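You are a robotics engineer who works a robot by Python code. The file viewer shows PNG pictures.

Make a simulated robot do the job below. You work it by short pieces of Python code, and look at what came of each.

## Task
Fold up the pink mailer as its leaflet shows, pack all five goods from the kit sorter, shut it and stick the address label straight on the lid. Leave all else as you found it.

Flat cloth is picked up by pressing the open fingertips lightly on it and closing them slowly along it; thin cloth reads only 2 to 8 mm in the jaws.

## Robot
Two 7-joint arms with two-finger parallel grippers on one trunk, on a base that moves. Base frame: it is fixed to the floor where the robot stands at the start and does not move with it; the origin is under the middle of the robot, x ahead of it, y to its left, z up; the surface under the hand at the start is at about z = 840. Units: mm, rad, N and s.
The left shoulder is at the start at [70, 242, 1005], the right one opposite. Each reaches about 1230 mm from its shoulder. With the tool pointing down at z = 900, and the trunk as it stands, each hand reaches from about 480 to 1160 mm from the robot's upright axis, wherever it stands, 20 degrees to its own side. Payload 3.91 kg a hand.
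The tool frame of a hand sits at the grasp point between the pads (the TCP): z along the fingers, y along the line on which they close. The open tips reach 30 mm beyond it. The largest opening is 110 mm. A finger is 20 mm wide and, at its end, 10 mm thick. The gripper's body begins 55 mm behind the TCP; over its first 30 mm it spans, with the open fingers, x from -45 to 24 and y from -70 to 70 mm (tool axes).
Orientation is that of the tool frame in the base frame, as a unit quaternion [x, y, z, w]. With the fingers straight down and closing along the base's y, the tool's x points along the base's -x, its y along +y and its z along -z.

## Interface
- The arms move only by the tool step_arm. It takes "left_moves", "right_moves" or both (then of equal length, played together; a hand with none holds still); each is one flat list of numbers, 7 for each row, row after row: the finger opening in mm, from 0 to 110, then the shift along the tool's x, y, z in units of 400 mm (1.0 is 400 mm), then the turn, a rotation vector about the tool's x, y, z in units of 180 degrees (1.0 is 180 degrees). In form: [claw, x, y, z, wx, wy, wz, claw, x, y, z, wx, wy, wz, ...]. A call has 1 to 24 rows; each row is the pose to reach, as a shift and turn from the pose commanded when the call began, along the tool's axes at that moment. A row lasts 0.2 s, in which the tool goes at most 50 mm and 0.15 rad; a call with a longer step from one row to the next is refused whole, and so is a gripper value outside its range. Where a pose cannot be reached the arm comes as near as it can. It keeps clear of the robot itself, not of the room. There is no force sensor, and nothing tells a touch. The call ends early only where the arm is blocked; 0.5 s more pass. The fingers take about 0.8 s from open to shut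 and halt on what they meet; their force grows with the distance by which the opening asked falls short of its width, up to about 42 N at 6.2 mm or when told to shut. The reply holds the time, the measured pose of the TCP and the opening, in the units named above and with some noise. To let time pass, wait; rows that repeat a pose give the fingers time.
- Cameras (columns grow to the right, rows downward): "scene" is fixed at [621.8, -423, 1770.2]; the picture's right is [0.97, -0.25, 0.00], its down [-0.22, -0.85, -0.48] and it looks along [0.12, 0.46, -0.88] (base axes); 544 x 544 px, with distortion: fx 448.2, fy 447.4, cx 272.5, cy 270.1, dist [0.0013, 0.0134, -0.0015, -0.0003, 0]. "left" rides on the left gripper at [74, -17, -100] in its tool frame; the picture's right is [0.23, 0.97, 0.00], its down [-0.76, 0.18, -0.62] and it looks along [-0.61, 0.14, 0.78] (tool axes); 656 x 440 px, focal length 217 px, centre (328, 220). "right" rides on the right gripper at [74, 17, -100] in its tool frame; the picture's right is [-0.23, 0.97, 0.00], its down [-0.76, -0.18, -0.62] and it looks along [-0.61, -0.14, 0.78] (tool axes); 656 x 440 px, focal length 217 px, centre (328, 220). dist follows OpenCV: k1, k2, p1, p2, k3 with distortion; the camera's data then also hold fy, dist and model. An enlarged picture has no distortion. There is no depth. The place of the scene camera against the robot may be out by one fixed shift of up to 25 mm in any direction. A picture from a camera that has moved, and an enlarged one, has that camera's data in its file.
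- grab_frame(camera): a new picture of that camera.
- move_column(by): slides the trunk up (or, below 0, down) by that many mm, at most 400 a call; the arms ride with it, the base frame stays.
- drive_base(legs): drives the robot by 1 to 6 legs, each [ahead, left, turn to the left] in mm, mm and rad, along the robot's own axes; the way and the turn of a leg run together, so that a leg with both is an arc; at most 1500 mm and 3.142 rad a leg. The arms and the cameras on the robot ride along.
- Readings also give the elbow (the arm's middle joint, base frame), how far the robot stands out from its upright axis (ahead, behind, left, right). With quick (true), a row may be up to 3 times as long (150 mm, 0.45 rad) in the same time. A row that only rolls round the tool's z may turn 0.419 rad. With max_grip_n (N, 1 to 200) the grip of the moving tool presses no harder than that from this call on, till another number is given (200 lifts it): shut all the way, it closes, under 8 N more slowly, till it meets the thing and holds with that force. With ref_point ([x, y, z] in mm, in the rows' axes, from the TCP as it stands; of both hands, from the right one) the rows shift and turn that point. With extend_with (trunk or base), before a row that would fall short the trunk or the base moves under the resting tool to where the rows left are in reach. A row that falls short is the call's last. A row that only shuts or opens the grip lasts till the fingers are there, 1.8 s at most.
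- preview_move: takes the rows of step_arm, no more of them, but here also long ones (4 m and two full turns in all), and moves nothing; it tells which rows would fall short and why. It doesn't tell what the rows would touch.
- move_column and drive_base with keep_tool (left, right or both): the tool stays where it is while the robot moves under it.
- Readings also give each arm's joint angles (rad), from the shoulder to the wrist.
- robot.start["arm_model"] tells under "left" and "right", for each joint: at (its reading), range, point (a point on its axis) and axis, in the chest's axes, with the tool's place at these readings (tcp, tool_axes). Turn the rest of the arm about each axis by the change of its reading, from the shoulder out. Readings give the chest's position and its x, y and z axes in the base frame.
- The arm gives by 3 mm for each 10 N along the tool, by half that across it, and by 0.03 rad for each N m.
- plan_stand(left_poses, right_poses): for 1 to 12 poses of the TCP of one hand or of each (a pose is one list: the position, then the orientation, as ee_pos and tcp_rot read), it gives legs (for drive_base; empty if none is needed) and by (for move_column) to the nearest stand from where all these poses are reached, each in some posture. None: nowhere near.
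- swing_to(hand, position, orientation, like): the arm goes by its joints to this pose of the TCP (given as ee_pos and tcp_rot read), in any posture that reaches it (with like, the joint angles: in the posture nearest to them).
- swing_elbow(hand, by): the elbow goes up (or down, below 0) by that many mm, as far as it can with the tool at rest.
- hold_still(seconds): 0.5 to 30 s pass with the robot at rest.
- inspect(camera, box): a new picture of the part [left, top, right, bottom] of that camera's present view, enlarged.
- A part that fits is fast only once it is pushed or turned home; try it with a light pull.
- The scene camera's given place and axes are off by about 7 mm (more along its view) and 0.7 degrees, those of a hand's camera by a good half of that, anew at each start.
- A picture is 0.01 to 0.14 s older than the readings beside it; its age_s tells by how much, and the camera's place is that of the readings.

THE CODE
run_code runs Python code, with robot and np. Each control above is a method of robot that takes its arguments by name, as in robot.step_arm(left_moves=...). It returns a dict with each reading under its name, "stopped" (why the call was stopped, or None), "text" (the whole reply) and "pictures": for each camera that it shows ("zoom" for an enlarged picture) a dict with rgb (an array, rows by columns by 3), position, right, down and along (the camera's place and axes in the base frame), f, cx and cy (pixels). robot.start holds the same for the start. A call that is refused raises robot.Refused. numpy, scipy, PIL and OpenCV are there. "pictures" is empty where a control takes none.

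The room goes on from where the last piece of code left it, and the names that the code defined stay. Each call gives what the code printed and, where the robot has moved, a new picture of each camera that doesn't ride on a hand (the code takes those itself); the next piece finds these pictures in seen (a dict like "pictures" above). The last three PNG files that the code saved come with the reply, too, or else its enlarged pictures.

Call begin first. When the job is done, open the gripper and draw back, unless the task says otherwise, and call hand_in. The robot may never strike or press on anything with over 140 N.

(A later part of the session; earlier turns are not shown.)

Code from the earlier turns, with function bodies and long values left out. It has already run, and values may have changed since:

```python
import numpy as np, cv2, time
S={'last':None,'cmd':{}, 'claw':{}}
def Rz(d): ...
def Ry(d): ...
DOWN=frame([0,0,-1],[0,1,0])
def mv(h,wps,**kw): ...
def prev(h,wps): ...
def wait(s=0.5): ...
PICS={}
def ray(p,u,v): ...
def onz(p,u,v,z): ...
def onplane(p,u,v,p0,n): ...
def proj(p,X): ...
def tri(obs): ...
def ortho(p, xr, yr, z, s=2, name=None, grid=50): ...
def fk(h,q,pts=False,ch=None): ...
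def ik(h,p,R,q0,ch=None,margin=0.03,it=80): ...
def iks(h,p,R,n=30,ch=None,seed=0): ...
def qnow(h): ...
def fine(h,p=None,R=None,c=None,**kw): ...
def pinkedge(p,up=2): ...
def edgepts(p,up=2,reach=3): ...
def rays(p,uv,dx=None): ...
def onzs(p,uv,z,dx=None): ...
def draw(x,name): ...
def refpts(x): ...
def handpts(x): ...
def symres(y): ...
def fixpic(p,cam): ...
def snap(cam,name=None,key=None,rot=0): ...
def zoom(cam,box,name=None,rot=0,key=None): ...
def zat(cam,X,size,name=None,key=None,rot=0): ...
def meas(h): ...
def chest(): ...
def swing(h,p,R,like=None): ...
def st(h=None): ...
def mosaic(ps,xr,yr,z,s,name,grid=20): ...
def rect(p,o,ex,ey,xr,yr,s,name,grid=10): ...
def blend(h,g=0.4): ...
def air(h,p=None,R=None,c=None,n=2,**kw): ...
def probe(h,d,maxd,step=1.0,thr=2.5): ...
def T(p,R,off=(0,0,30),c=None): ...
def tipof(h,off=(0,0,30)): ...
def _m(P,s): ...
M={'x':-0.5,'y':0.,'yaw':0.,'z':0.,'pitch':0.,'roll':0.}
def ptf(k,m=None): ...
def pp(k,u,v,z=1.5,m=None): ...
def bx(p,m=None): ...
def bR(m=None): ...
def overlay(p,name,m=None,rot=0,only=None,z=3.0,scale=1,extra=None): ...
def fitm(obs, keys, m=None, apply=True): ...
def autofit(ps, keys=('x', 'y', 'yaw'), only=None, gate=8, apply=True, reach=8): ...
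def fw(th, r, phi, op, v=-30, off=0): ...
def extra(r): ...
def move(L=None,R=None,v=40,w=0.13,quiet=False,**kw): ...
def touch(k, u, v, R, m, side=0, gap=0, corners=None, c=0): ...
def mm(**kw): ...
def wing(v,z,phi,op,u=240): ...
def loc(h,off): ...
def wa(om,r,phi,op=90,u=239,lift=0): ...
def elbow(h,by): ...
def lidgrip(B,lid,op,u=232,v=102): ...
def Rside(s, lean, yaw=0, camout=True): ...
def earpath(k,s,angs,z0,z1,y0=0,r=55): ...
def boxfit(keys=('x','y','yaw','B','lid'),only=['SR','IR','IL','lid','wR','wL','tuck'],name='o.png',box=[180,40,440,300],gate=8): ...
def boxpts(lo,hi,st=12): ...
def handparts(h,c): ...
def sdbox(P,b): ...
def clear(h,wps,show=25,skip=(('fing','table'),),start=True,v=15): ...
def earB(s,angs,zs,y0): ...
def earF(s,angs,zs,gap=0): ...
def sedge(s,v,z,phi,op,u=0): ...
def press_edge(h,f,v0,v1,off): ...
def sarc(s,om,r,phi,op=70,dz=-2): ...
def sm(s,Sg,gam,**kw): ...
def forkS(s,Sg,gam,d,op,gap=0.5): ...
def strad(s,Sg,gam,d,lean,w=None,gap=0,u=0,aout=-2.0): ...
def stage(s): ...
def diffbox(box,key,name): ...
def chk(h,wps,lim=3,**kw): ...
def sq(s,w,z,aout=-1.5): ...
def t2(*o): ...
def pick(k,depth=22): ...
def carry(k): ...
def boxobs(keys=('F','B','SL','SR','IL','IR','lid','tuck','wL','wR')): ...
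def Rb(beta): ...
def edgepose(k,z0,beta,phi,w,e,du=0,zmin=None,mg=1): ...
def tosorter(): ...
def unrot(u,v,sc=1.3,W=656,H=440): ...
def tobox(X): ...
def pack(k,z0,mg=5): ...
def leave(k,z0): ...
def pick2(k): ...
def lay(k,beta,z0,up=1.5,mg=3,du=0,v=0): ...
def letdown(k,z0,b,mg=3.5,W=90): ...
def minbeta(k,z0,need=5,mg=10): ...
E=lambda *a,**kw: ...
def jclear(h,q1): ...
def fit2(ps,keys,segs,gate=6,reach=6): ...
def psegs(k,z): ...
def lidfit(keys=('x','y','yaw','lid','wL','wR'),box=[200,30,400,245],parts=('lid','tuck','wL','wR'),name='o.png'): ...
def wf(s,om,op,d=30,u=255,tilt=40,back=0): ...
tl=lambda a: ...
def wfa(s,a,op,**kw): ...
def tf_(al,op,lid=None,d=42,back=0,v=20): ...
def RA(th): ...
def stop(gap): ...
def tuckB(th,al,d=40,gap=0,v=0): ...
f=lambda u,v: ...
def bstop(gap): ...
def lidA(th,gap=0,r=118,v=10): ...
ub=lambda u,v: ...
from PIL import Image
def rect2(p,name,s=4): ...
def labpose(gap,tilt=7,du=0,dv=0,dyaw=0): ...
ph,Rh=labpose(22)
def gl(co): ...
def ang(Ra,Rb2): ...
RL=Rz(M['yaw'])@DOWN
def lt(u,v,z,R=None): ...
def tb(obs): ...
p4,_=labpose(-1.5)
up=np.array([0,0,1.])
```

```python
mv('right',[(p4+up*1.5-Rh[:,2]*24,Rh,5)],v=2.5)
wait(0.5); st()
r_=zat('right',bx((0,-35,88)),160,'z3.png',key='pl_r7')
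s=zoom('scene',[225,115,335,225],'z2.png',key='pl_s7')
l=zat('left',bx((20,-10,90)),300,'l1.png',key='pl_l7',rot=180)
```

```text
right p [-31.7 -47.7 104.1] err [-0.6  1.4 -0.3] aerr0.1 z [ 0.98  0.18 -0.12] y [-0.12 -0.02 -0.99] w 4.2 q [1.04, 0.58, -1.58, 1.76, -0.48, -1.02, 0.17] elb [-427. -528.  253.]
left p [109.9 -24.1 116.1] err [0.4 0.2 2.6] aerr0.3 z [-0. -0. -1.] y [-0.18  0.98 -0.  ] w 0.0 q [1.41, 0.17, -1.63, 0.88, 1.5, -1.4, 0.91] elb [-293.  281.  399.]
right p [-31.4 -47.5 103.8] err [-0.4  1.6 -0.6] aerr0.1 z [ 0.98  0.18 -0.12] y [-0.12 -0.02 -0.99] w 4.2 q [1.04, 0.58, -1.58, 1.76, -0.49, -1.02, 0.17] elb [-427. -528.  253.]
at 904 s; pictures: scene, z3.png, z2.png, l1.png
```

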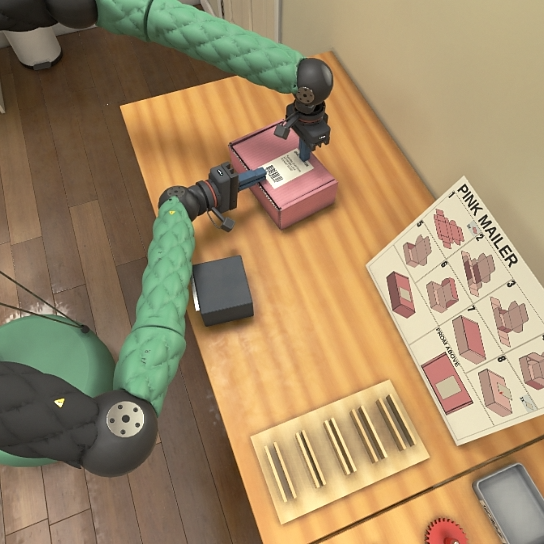

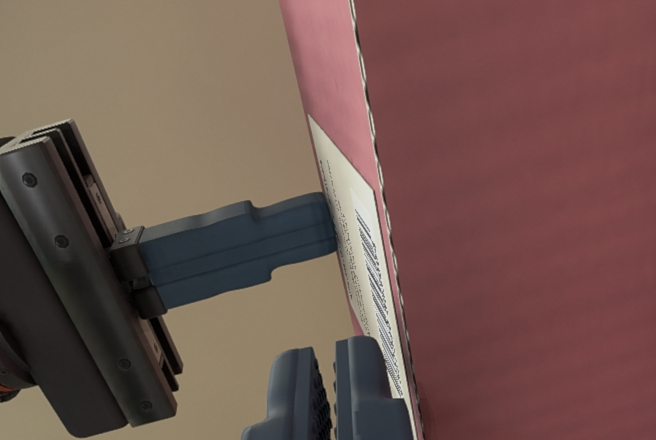

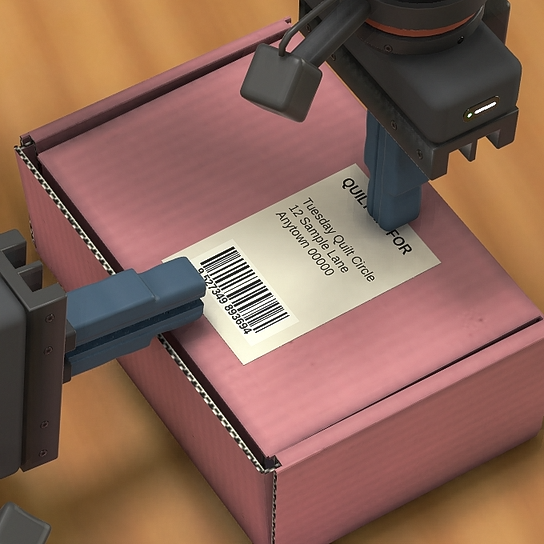

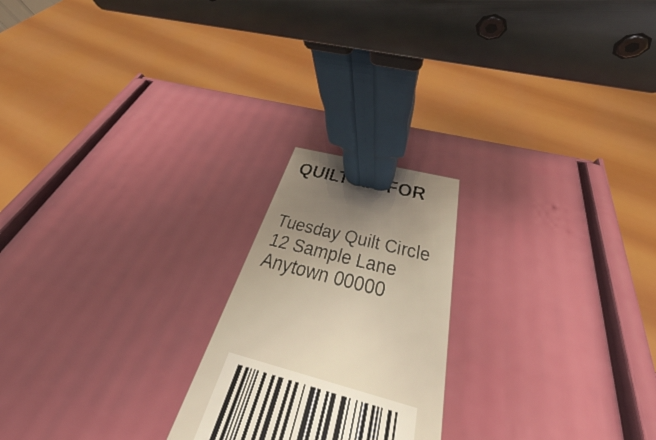

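```python
pr=p4+up*1.5-Rh[:,2]*75
mv('right',[(pr,Rh,5)],v=12)
mv('left',[(lt(51,-20,82.5),RL,0)],v=2); wait(1.0)
def zl(): return tipof('left')[2]+0.5
def press(u,v,z0=88.0,zmin=78,thr=3.4,hold=1.0):
    pc,_=S['cmd']['left']; a=np.array(tobox(pc))
    mv('left',[(lt(a[0],a[1],95),RL,0)],v=5,quiet=True)
    mv('left',[(lt(u,v,95),RL,0),(lt(u,v,z0+2),RL,0)],v=12,quiet=True)
    zt=z0; log=[]
    while zt>=zmin:
        mv('left',[(lt(u,v,zt),RL,0)],v=2,quiet=True)
        log.append((zt,round(float(zl()),1)))
        if zl()-zt>=thr: break
        zt-=1.5
    wait(hold); print((u,v),log,'end',round(float(zl()),1))
print(zl())
press(0,-20,z0=87)
r_=zat('right',bx((0,-20,85)),170,'z3.png',key='pl_r8')
s=zoom('scene',[225,115,335,225],'z2.png',key='pl_s8')
```

```text
right p [-81.2 -58.2 111.3] err [-0.4  0.2  0.7] aerr0.2 z [ 0.98  0.19 -0.12] y [-0.12 -0.02 -0.99] w 4.2 q [1.03, 0.64, -1.6, 1.88, -0.5, -1.09, 0.15] elb [-443. -551.  254.]
left p [109.8 -24.1 116. ] err [0.3 0.2 4. ] aerr0.3 z [ 0. -0. -1.] y [-0.18  0.98 -0.  ] w 0.0 q [1.41, 0.17, -1.63, 0.89, 1.5, -1.39, 0.92] elb [-291.  281.  401.]
86.40029981231746
(0, -20) [(87, 87.7), (85.5, 85.7), (84.0, 85.3), (82.5, 85.0), (81.0, 83.8), (79.5, 83.7)] end 83.7
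at 913 s; pictures: scene, z3.png, z2.png
```

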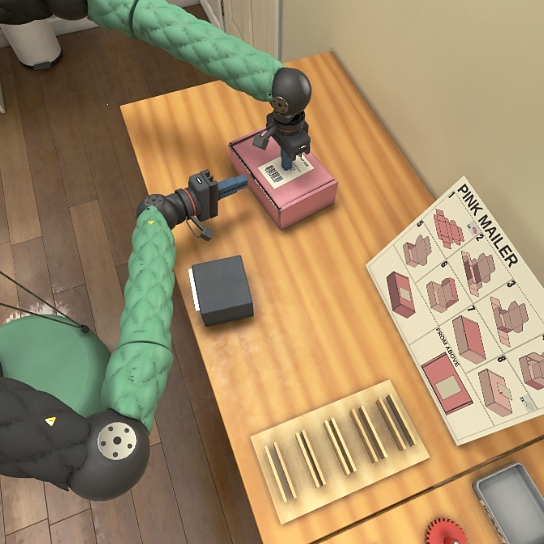

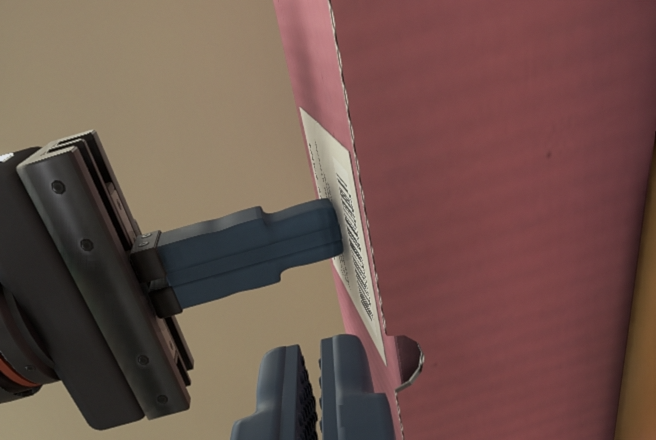

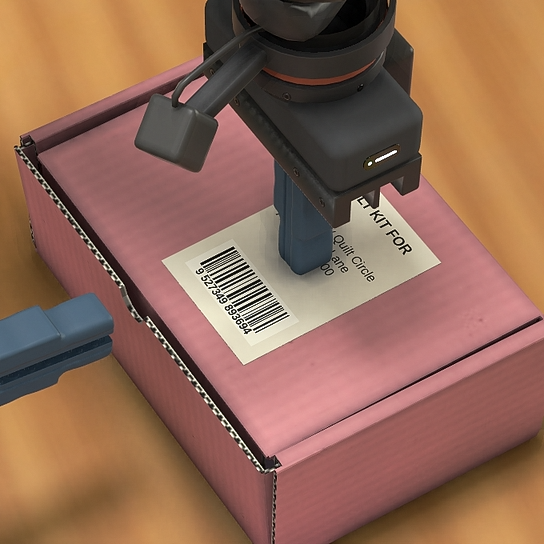

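```python
press(-42,-20,z0=85,zmin=77,thr=2.8)
press(-42,3,z0=84,zmin=77,thr=2.5,hold=0.6)
press(-42,-43,z0=84,zmin=77,thr=2.5,hold=0.6)
press(42,-43,z0=86,zmin=80,thr=3,hold=0.6)
press(42,3,z0=86,zmin=80,thr=3,hold=0.6)
mv('left',[(lt(42,3,100),RL,0)],v=5)
mv('left',[(lt(10,0,215),RL,0)],v=25)
wait(1.0); st()
r_=zat('right',bx((0,-20,85)),200,'z3.png',key='pl_r9')
l=snap('left','l1.png','pl_l9',rot=180)
s=zoom('scene',[215,110,350,245],'z2.png',key='pl_s9')
```

```text
(-42, -20) [(85, 85.8), (83.5, 84.6), (82.0, 82.8), (80.5, 82.3), (79.0, 82.7)] end 82.7
(-42, 3) [(84, 85.8), (82.5, 84.6), (81.0, 83.0), (79.5, 82.9)] end 82.8
(-42, -43) [(84, 84.9), (82.5, 84.4), (81.0, 83.9)] end 83.1
(42, -43) [(86, 87.6), (84.5, 85.6), (83.0, 85.4), (81.5, 85.3)] end 85.3
(42, 3) [(86, 87.0), (84.5, 86.1), (83.0, 85.9), (81.5, 85.8)] end 85.8
left p [ 95.2  -4.5 131.1] err [-1.3 -1.2  1.6] aerr0.2 z [ 0. -0. -1.] y [-0.18  0.98 -0.  ] w 0.0 q [1.41, 0.24, -1.6, 0.99, 1.47, -1.42, 0.95] elb [-296.  317.  404.]
left p [ 65.6 -11.3 244.7] err [0.  0.6 0.2] aerr0.2 z [ 0. -0. -1.] y [-0.18  0.98 -0.  ] w 0.0 q [1.52, 0.3, -1.56, 1.17, 1.52, -1.53, 1.05] elb [-297.  351.  460.]
left p [ 65.2 -12.4 246.1] err [-0.4 -0.4  1.6] aerr0.2 z [ 0. -0. -1.] y [-0.18  0.98 -0.  ] w 0.0 q [1.52, 0.3, -1.56, 1.17, 1.52, -1.53, 1.05] elb [-300.  353.  459.]
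right p [-80.9 -59.2 110.9] err [-0.1 -0.7  0.3] aerr0.1 z [ 0.98  0.18 -0.12] y [-0.12 -0.02 -0.99] w 4.2 q [1.03, 0.64, -1.6, 1.88, -0.5, -1.09, 0.16] elb [-445. -550.  253.]
at 944 s; pictures: scene, z3.png, l1.png, z2.png
```

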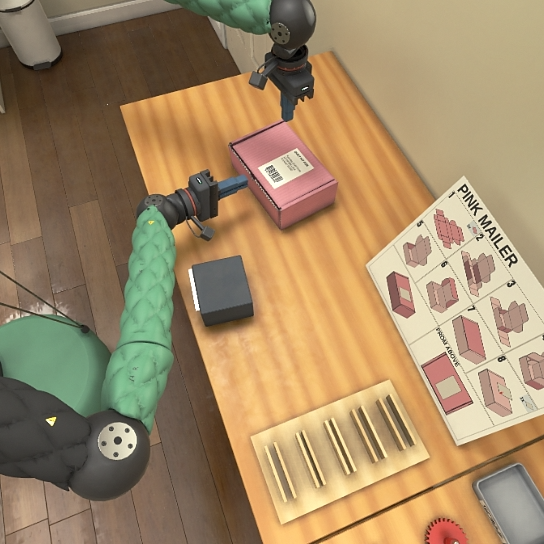

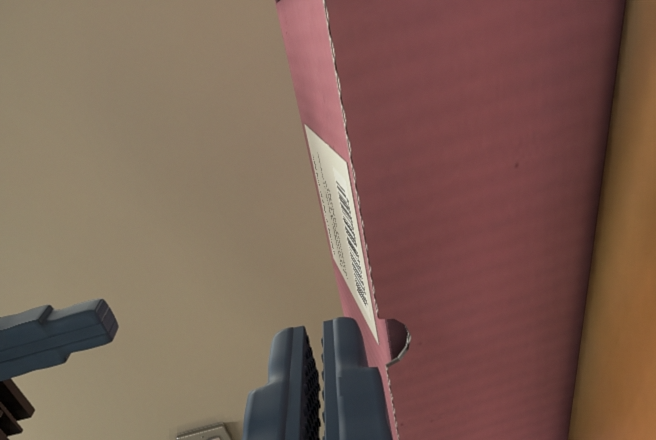

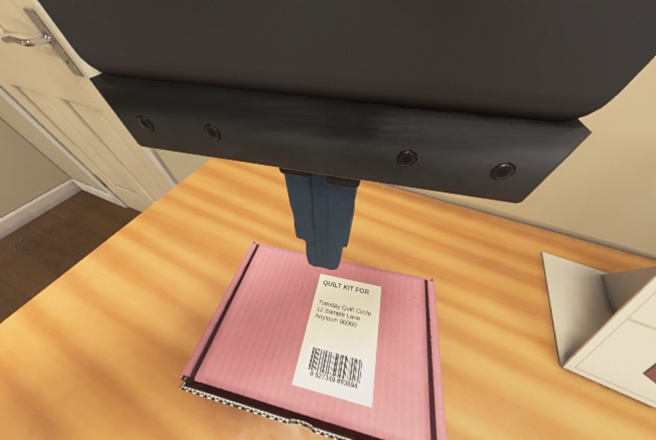

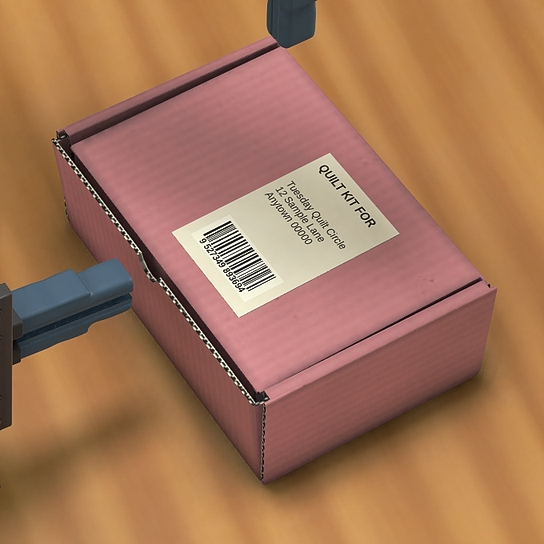

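```python
R30=Rz(M['yaw'])@Ry(-60)@Rz(90)@DOWN
def rt(u,v,z): return np.array(bx((u,v,z)))-R30@np.array([0,10,29.5])
w=[(rt(-75,-70,115),R30,0),(rt(-50,-85,100),R30,0),(rt(-50,-85,88),R30,0)]
prev('right',w); print(clear('right',w))
mv('right',w,v=12,w=0.06)
air('right',rt(-50,-85,88),R30)
for zt in (84,82,80.5,79,77.5):
    mv('right',[(rt(-50,-85,zt),R30,0)],v=2,quiet=True)
    e=tipof('right')[2]-(rt(-50,-85,zt)+R30[:,2]*30)[2]; print(zt,round(float(e),1))
    if e>2.0: break
mv('left',[(lt(30,-20,95),RL,0)],v=20)
air('left',lt(30,-20,91),RL)
for zt in (87,85.5,84.5,83.5,82.5):
    mv('left',[(lt(30,-20,zt),RL,0)],v=2,quiet=True); print(zt,round(float(zl()),1))
    if zt<86 and zl()-zt>1.6: break
zrub=zt
s=zoom('scene',[235,125,325,215],'z2.png',key='rub0')
l=zat('left',bx((20,-10,90)),300,'l1.png',key='rub0l',rot=180)
```

```text
every row is in reach
clear {('fing', 'm_F'): (16, 8), ('fing', 'm_SR'): (24, 8), ('fing', 'm_lid'): (6, 8)} of 9
6
right p [   1.  -112.3  112.1] err [-0.4 -2.4  0.7] aerr0.1 z [ 0.85  0.15 -0.5 ] y [-0.49 -0.09 -0.87] w 0.0 q [1.22, 0.66, -1.62, 1.76, 0.16, -0.93, -0.13] elb [-412. -567.  330.]
right p [   1.  -108.7  111.3] err [-0.4  1.2 -0.1] aerr0.1 z [ 0.85  0.15 -0.5 ] y [-0.49 -0.09 -0.87] w 0.0 q [1.22, 0.66, -1.62, 1.75, 0.16, -0.93, -0.13] elb [-415. -559.  330.]
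84 -0.4
82 -1.1
80.5 -0.9
79 0.4
77.5 2.8
left p [ 88.8 -29.2 124.3] err [ 0.  -1.2 -0.2] aerr0.3 z [-0. -0. -1.] y [-0.18  0.98 -0.  ] w 0.0 q [1.4, 0.21, -1.6, 0.98, 1.46, -1.42, 0.98] elb [-296.  300.  402.]
left p [ 89.1 -28.5 121.4] err [ 0.3 -0.5  0.9] aerr0.3 z [-0. -0. -1.] y [-0.18  0.98 -0.  ] w 0.0 q [1.4, 0.21, -1.6, 0.98, 1.46, -1.41, 0.97] elb [-294.  299.  398.]
87 86.5
85.5 85.7
84.5 85.4
83.5 85.2
at 957 s; pictures: scene, z2.png, l1.png
```

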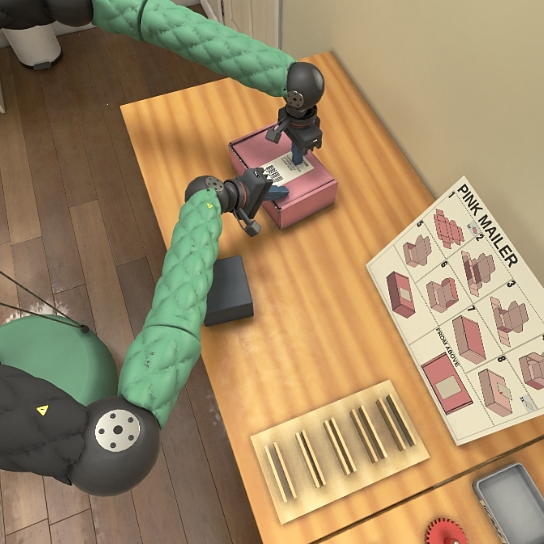

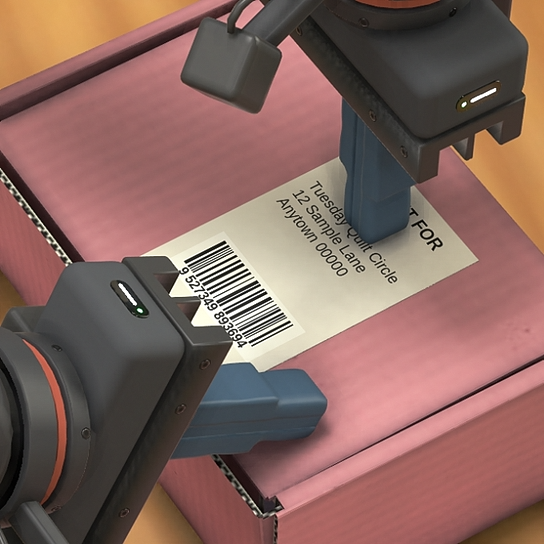

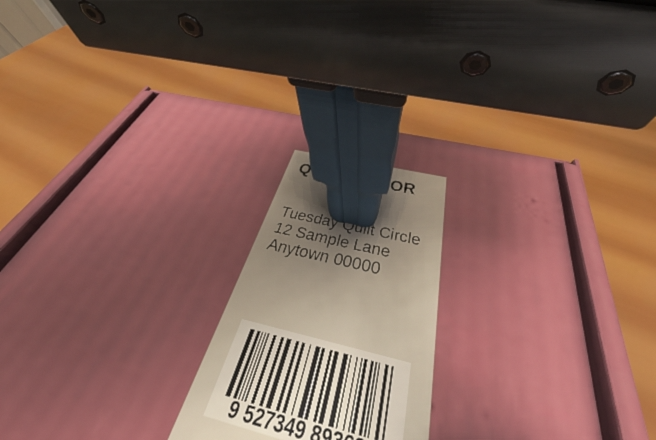

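```python
mv('left',[(lt(24,-20,zrub),RL,0)],v=1.5)
wait(0.5); st()
s1=zoom('scene',[235,125,325,215],'z2.png',key='rub1')
s0=PICS['rub0']
df=np.abs(s1['rgb'].astype(int)-s0['rgb'].astype(int)).max(2)
Image.fromarray(np.clip(df*4,0,255).astype(np.uint8)).save('df.png')
```

```text
left p [ 84.7 -27.  113.9] err [1.8 2.1 0.9] aerr0.4 z [ 0.01 -0.   -1.  ] y [-0.18  0.98 -0.  ] w 0.0 q [1.39, 0.22, -1.6, 1.0, 1.45, -1.4, 0.98] elb [-297.  303.  395.]
left p [ 84.7 -27.  113.8] err [1.8 2.1 0.8] aerr0.4 z [ 0.01 -0.   -1.  ] y [-0.18  0.98 -0.  ] w 0.0 q [1.39, 0.22, -1.6, 0.99, 1.45, -1.4, 0.98] elb [-298.  303.  396.]
right p [   3.  -110.3  103.5] err [ 1.6 -0.4  2.6] aerr0.4 z [ 0.86  0.15 -0.49] y [-0.49 -0.09 -0.87] w 0.0 q [1.19, 0.65, -1.62, 1.74, 0.12, -0.92, -0.11] elb [-414. -558.  326.]
at 958 s; pictures: scene, z2.png, df.png
```

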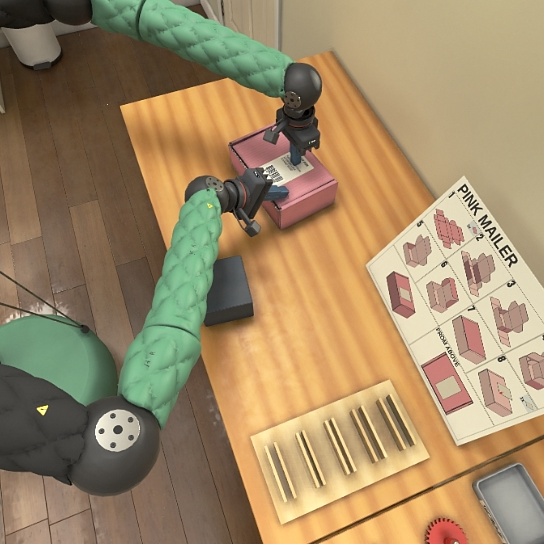

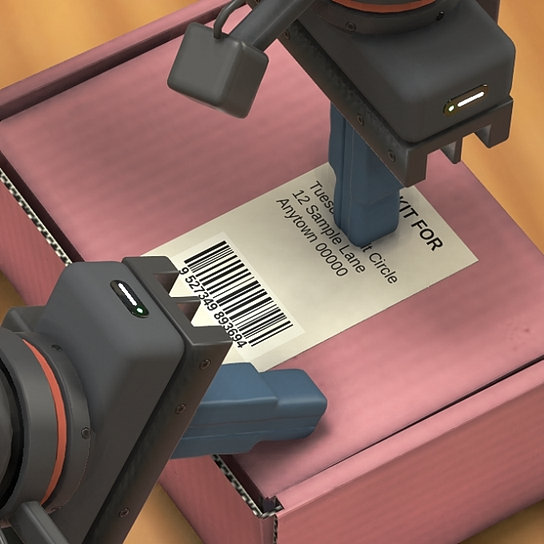

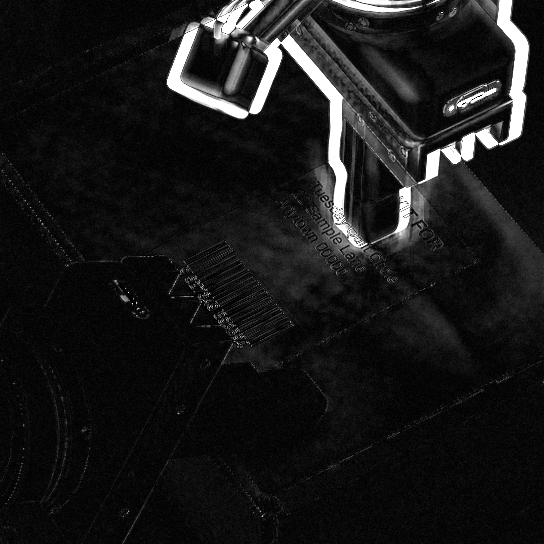

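```python
move(L=[(lt(24,-20,105),RL,0)],R=[(rt(-52,-85,105),R30,0)],v=5)
wl=[(lt(10,20,200),RL,60),(np.array([-90,170,270.]),RL,110)]
wr=[(rt(-90,-85,165),R30,60),(np.array([-200,-150,240.]),R30,110)]
prev('left',wl); prev('right',wr); print(clear('left',wl),clear('right',wr))
move(L=wl,R=wr,v=25)
wait(3); st()
s=zoom('scene',[215,110,350,245],'z2.png',key='fin1')
rect(s,bx((0,0,82.5)),bR()[:,0],bR()[:,1],(-110,110),(-140,140),3,'rb.png',grid=20)
l=zat('left',bx((0,0,60)),260,'l1.png',key='fin_l',rot=180)
```

```text
left p [ 82.9 -30.6 134.7] err [ 0.  -1.5  0.2] aerr0.2 z [-0. -0. -1.] y [-0.18  0.98 -0.  ] w 0.0 q [1.4, 0.22, -1.58, 1.02, 1.45, -1.44, 0.99] elb [-297.  309.  406.]
right p [  -1.3 -109.   126.6] err [-0.7  1.2 -1.8] aerr0.1 z [ 0.85  0.15 -0.5 ] y [-0.49 -0.09 -0.87] w 0.0 q [1.22, 0.66, -1.61, 1.77, 0.17, -0.94, -0.14] elb [-409. -564.  339.]
every row is in reach
every row is in reach
clear {} of 23
clear {} of 17
34 30
left p [-89.7 171.5 269.7] err [ 0.3  1.5 -0.3] aerr0.4 z [-0.01 -0.   -1.  ] y [-0.18  0.98  0.  ] w 109.7 q [1.52, 0.76, -1.56, 1.74, 1.53, -1.56, 1.18] elb [-405.  571.  477.]
right p [-200.6 -149.2  240.2] err [-0.6  0.8  0.2] aerr0.3 z [ 0.85  0.16 -0.5 ] y [-0.5  -0.09 -0.86] w 109.5 q [1.28, 0.91, -1.61, 2.31, 0.22, -1.24, -0.11] elb [-491. -661.  388.]
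left p [-89.5 171.4 269.5] err [ 0.5  1.4 -0.5] aerr0.4 z [-0.01 -0.   -1.  ] y [-0.18  0.98  0.  ] w 109.7 q [1.52, 0.76, -1.56, 1.74, 1.53, -1.56, 1.18] elb [-405.  571.  477.]
right p [-200.4 -149.1  240. ] err [-0.4  0.9  0. ] aerr0.3 z [ 0.85  0.16 -0.5 ] y [-0.5  -0.09 -0.86] w 109.5 q [1.28, 0.91, -1.61, 2.31, 0.22, -1.24, -0.11] elb [-491. -661.  388.]
at 968 s; pictures: scene, z2.png, rb.png, l1.png
```

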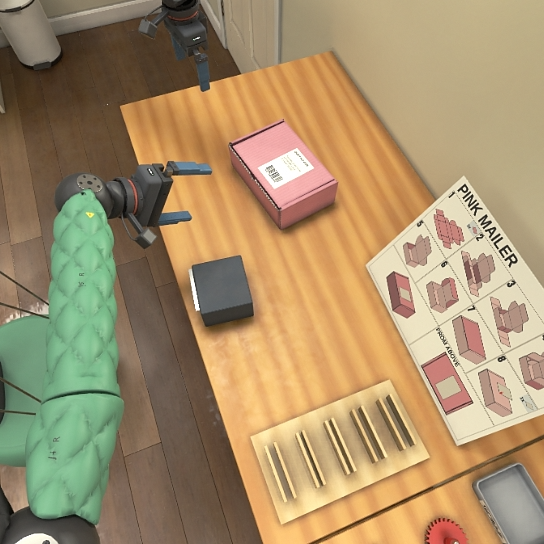

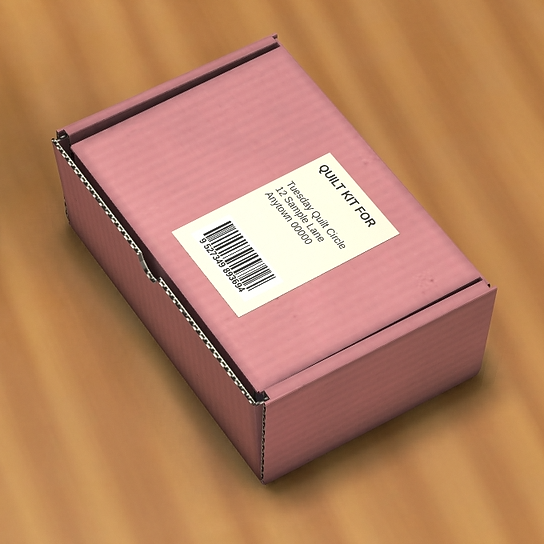

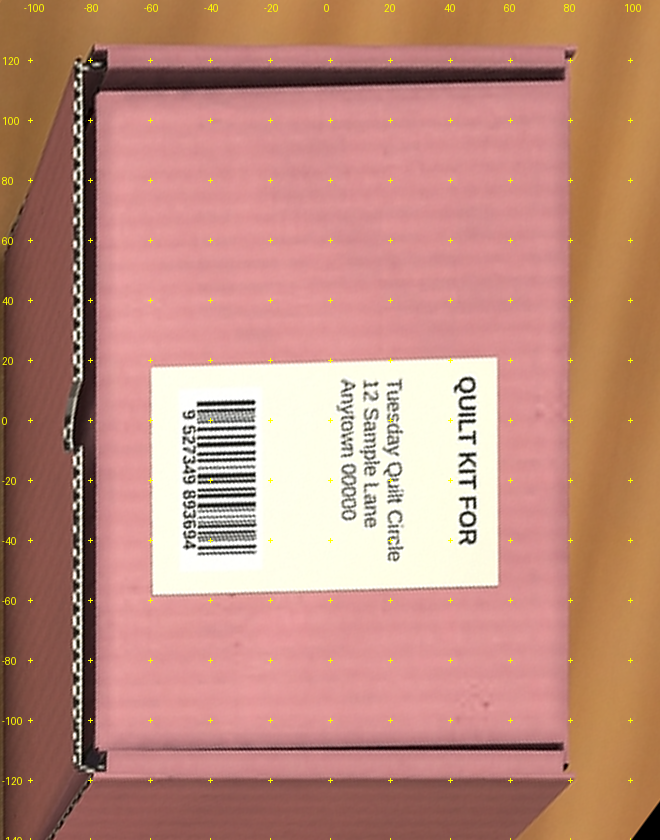

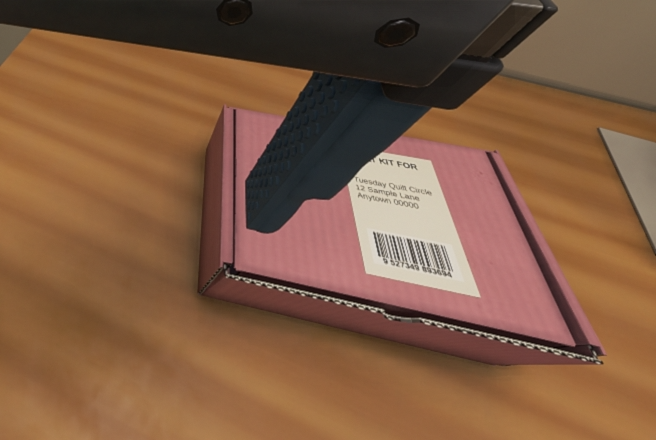

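```python
wait(12)
s2=zoom('scene',[215,110,350,245],key='fin2')
df=np.abs(s2['rgb'].astype(int)-PICS['fin1']['rgb'].astype(int)).max(2); print('box change: px over 40:',int((df>40).sum()))
now=snap('scene',key='fin_s')['rgb']; s00=robot.start['pictures']['scene']['rgb']
d2=np.abs(now.astype(int)-s00.astype(int)).max(2)
Image.fromarray(np.hstack([s00,now,np.repeat(np.clip(d2*3,0,255).astype(np.uint8)[...,None],3,2)])).save('cmp.png')
z=zoom('scene',[240,370,440,530],'z1.png')
```

```text
box change: px over 40: 0
at 980 s; pictures: scene, cmp.png, z1.png
```

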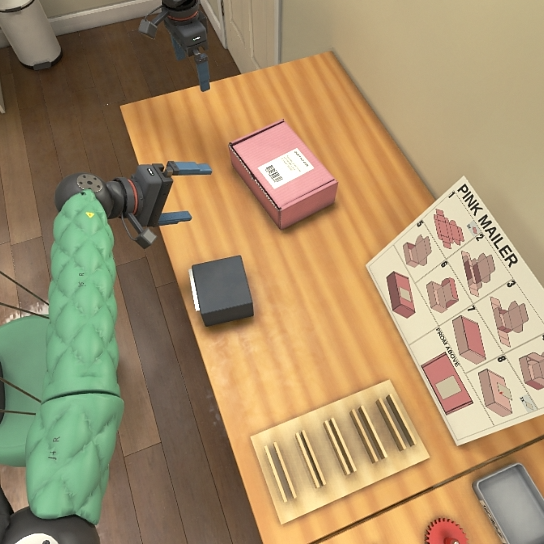

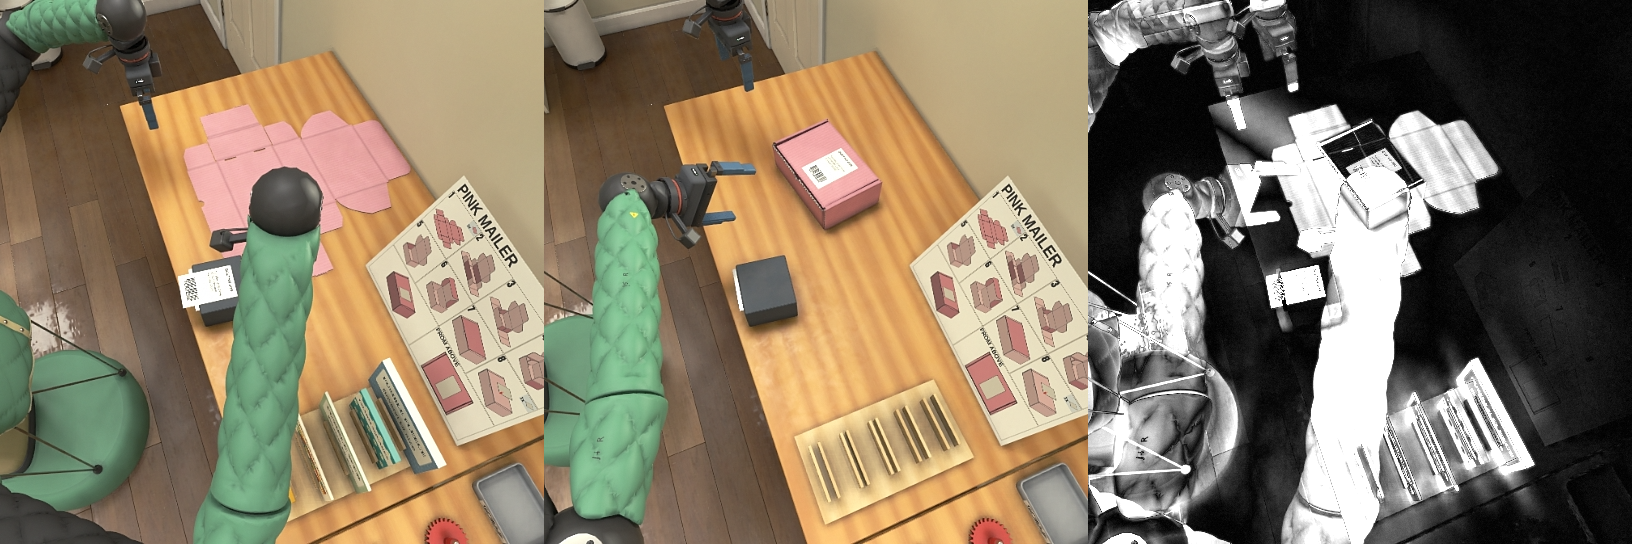

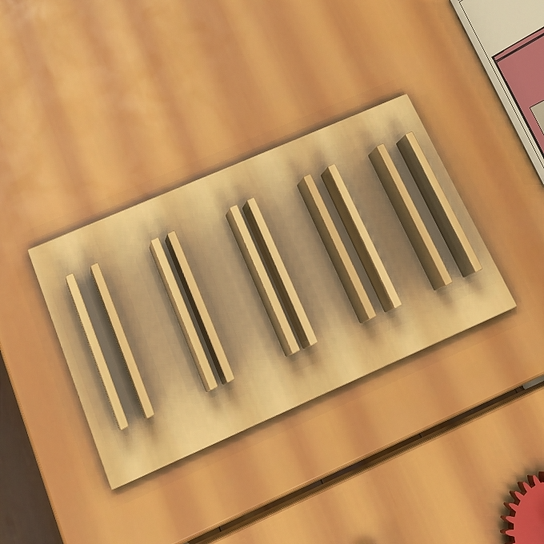

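Request:
hand_in()

```text
Handed in.
```

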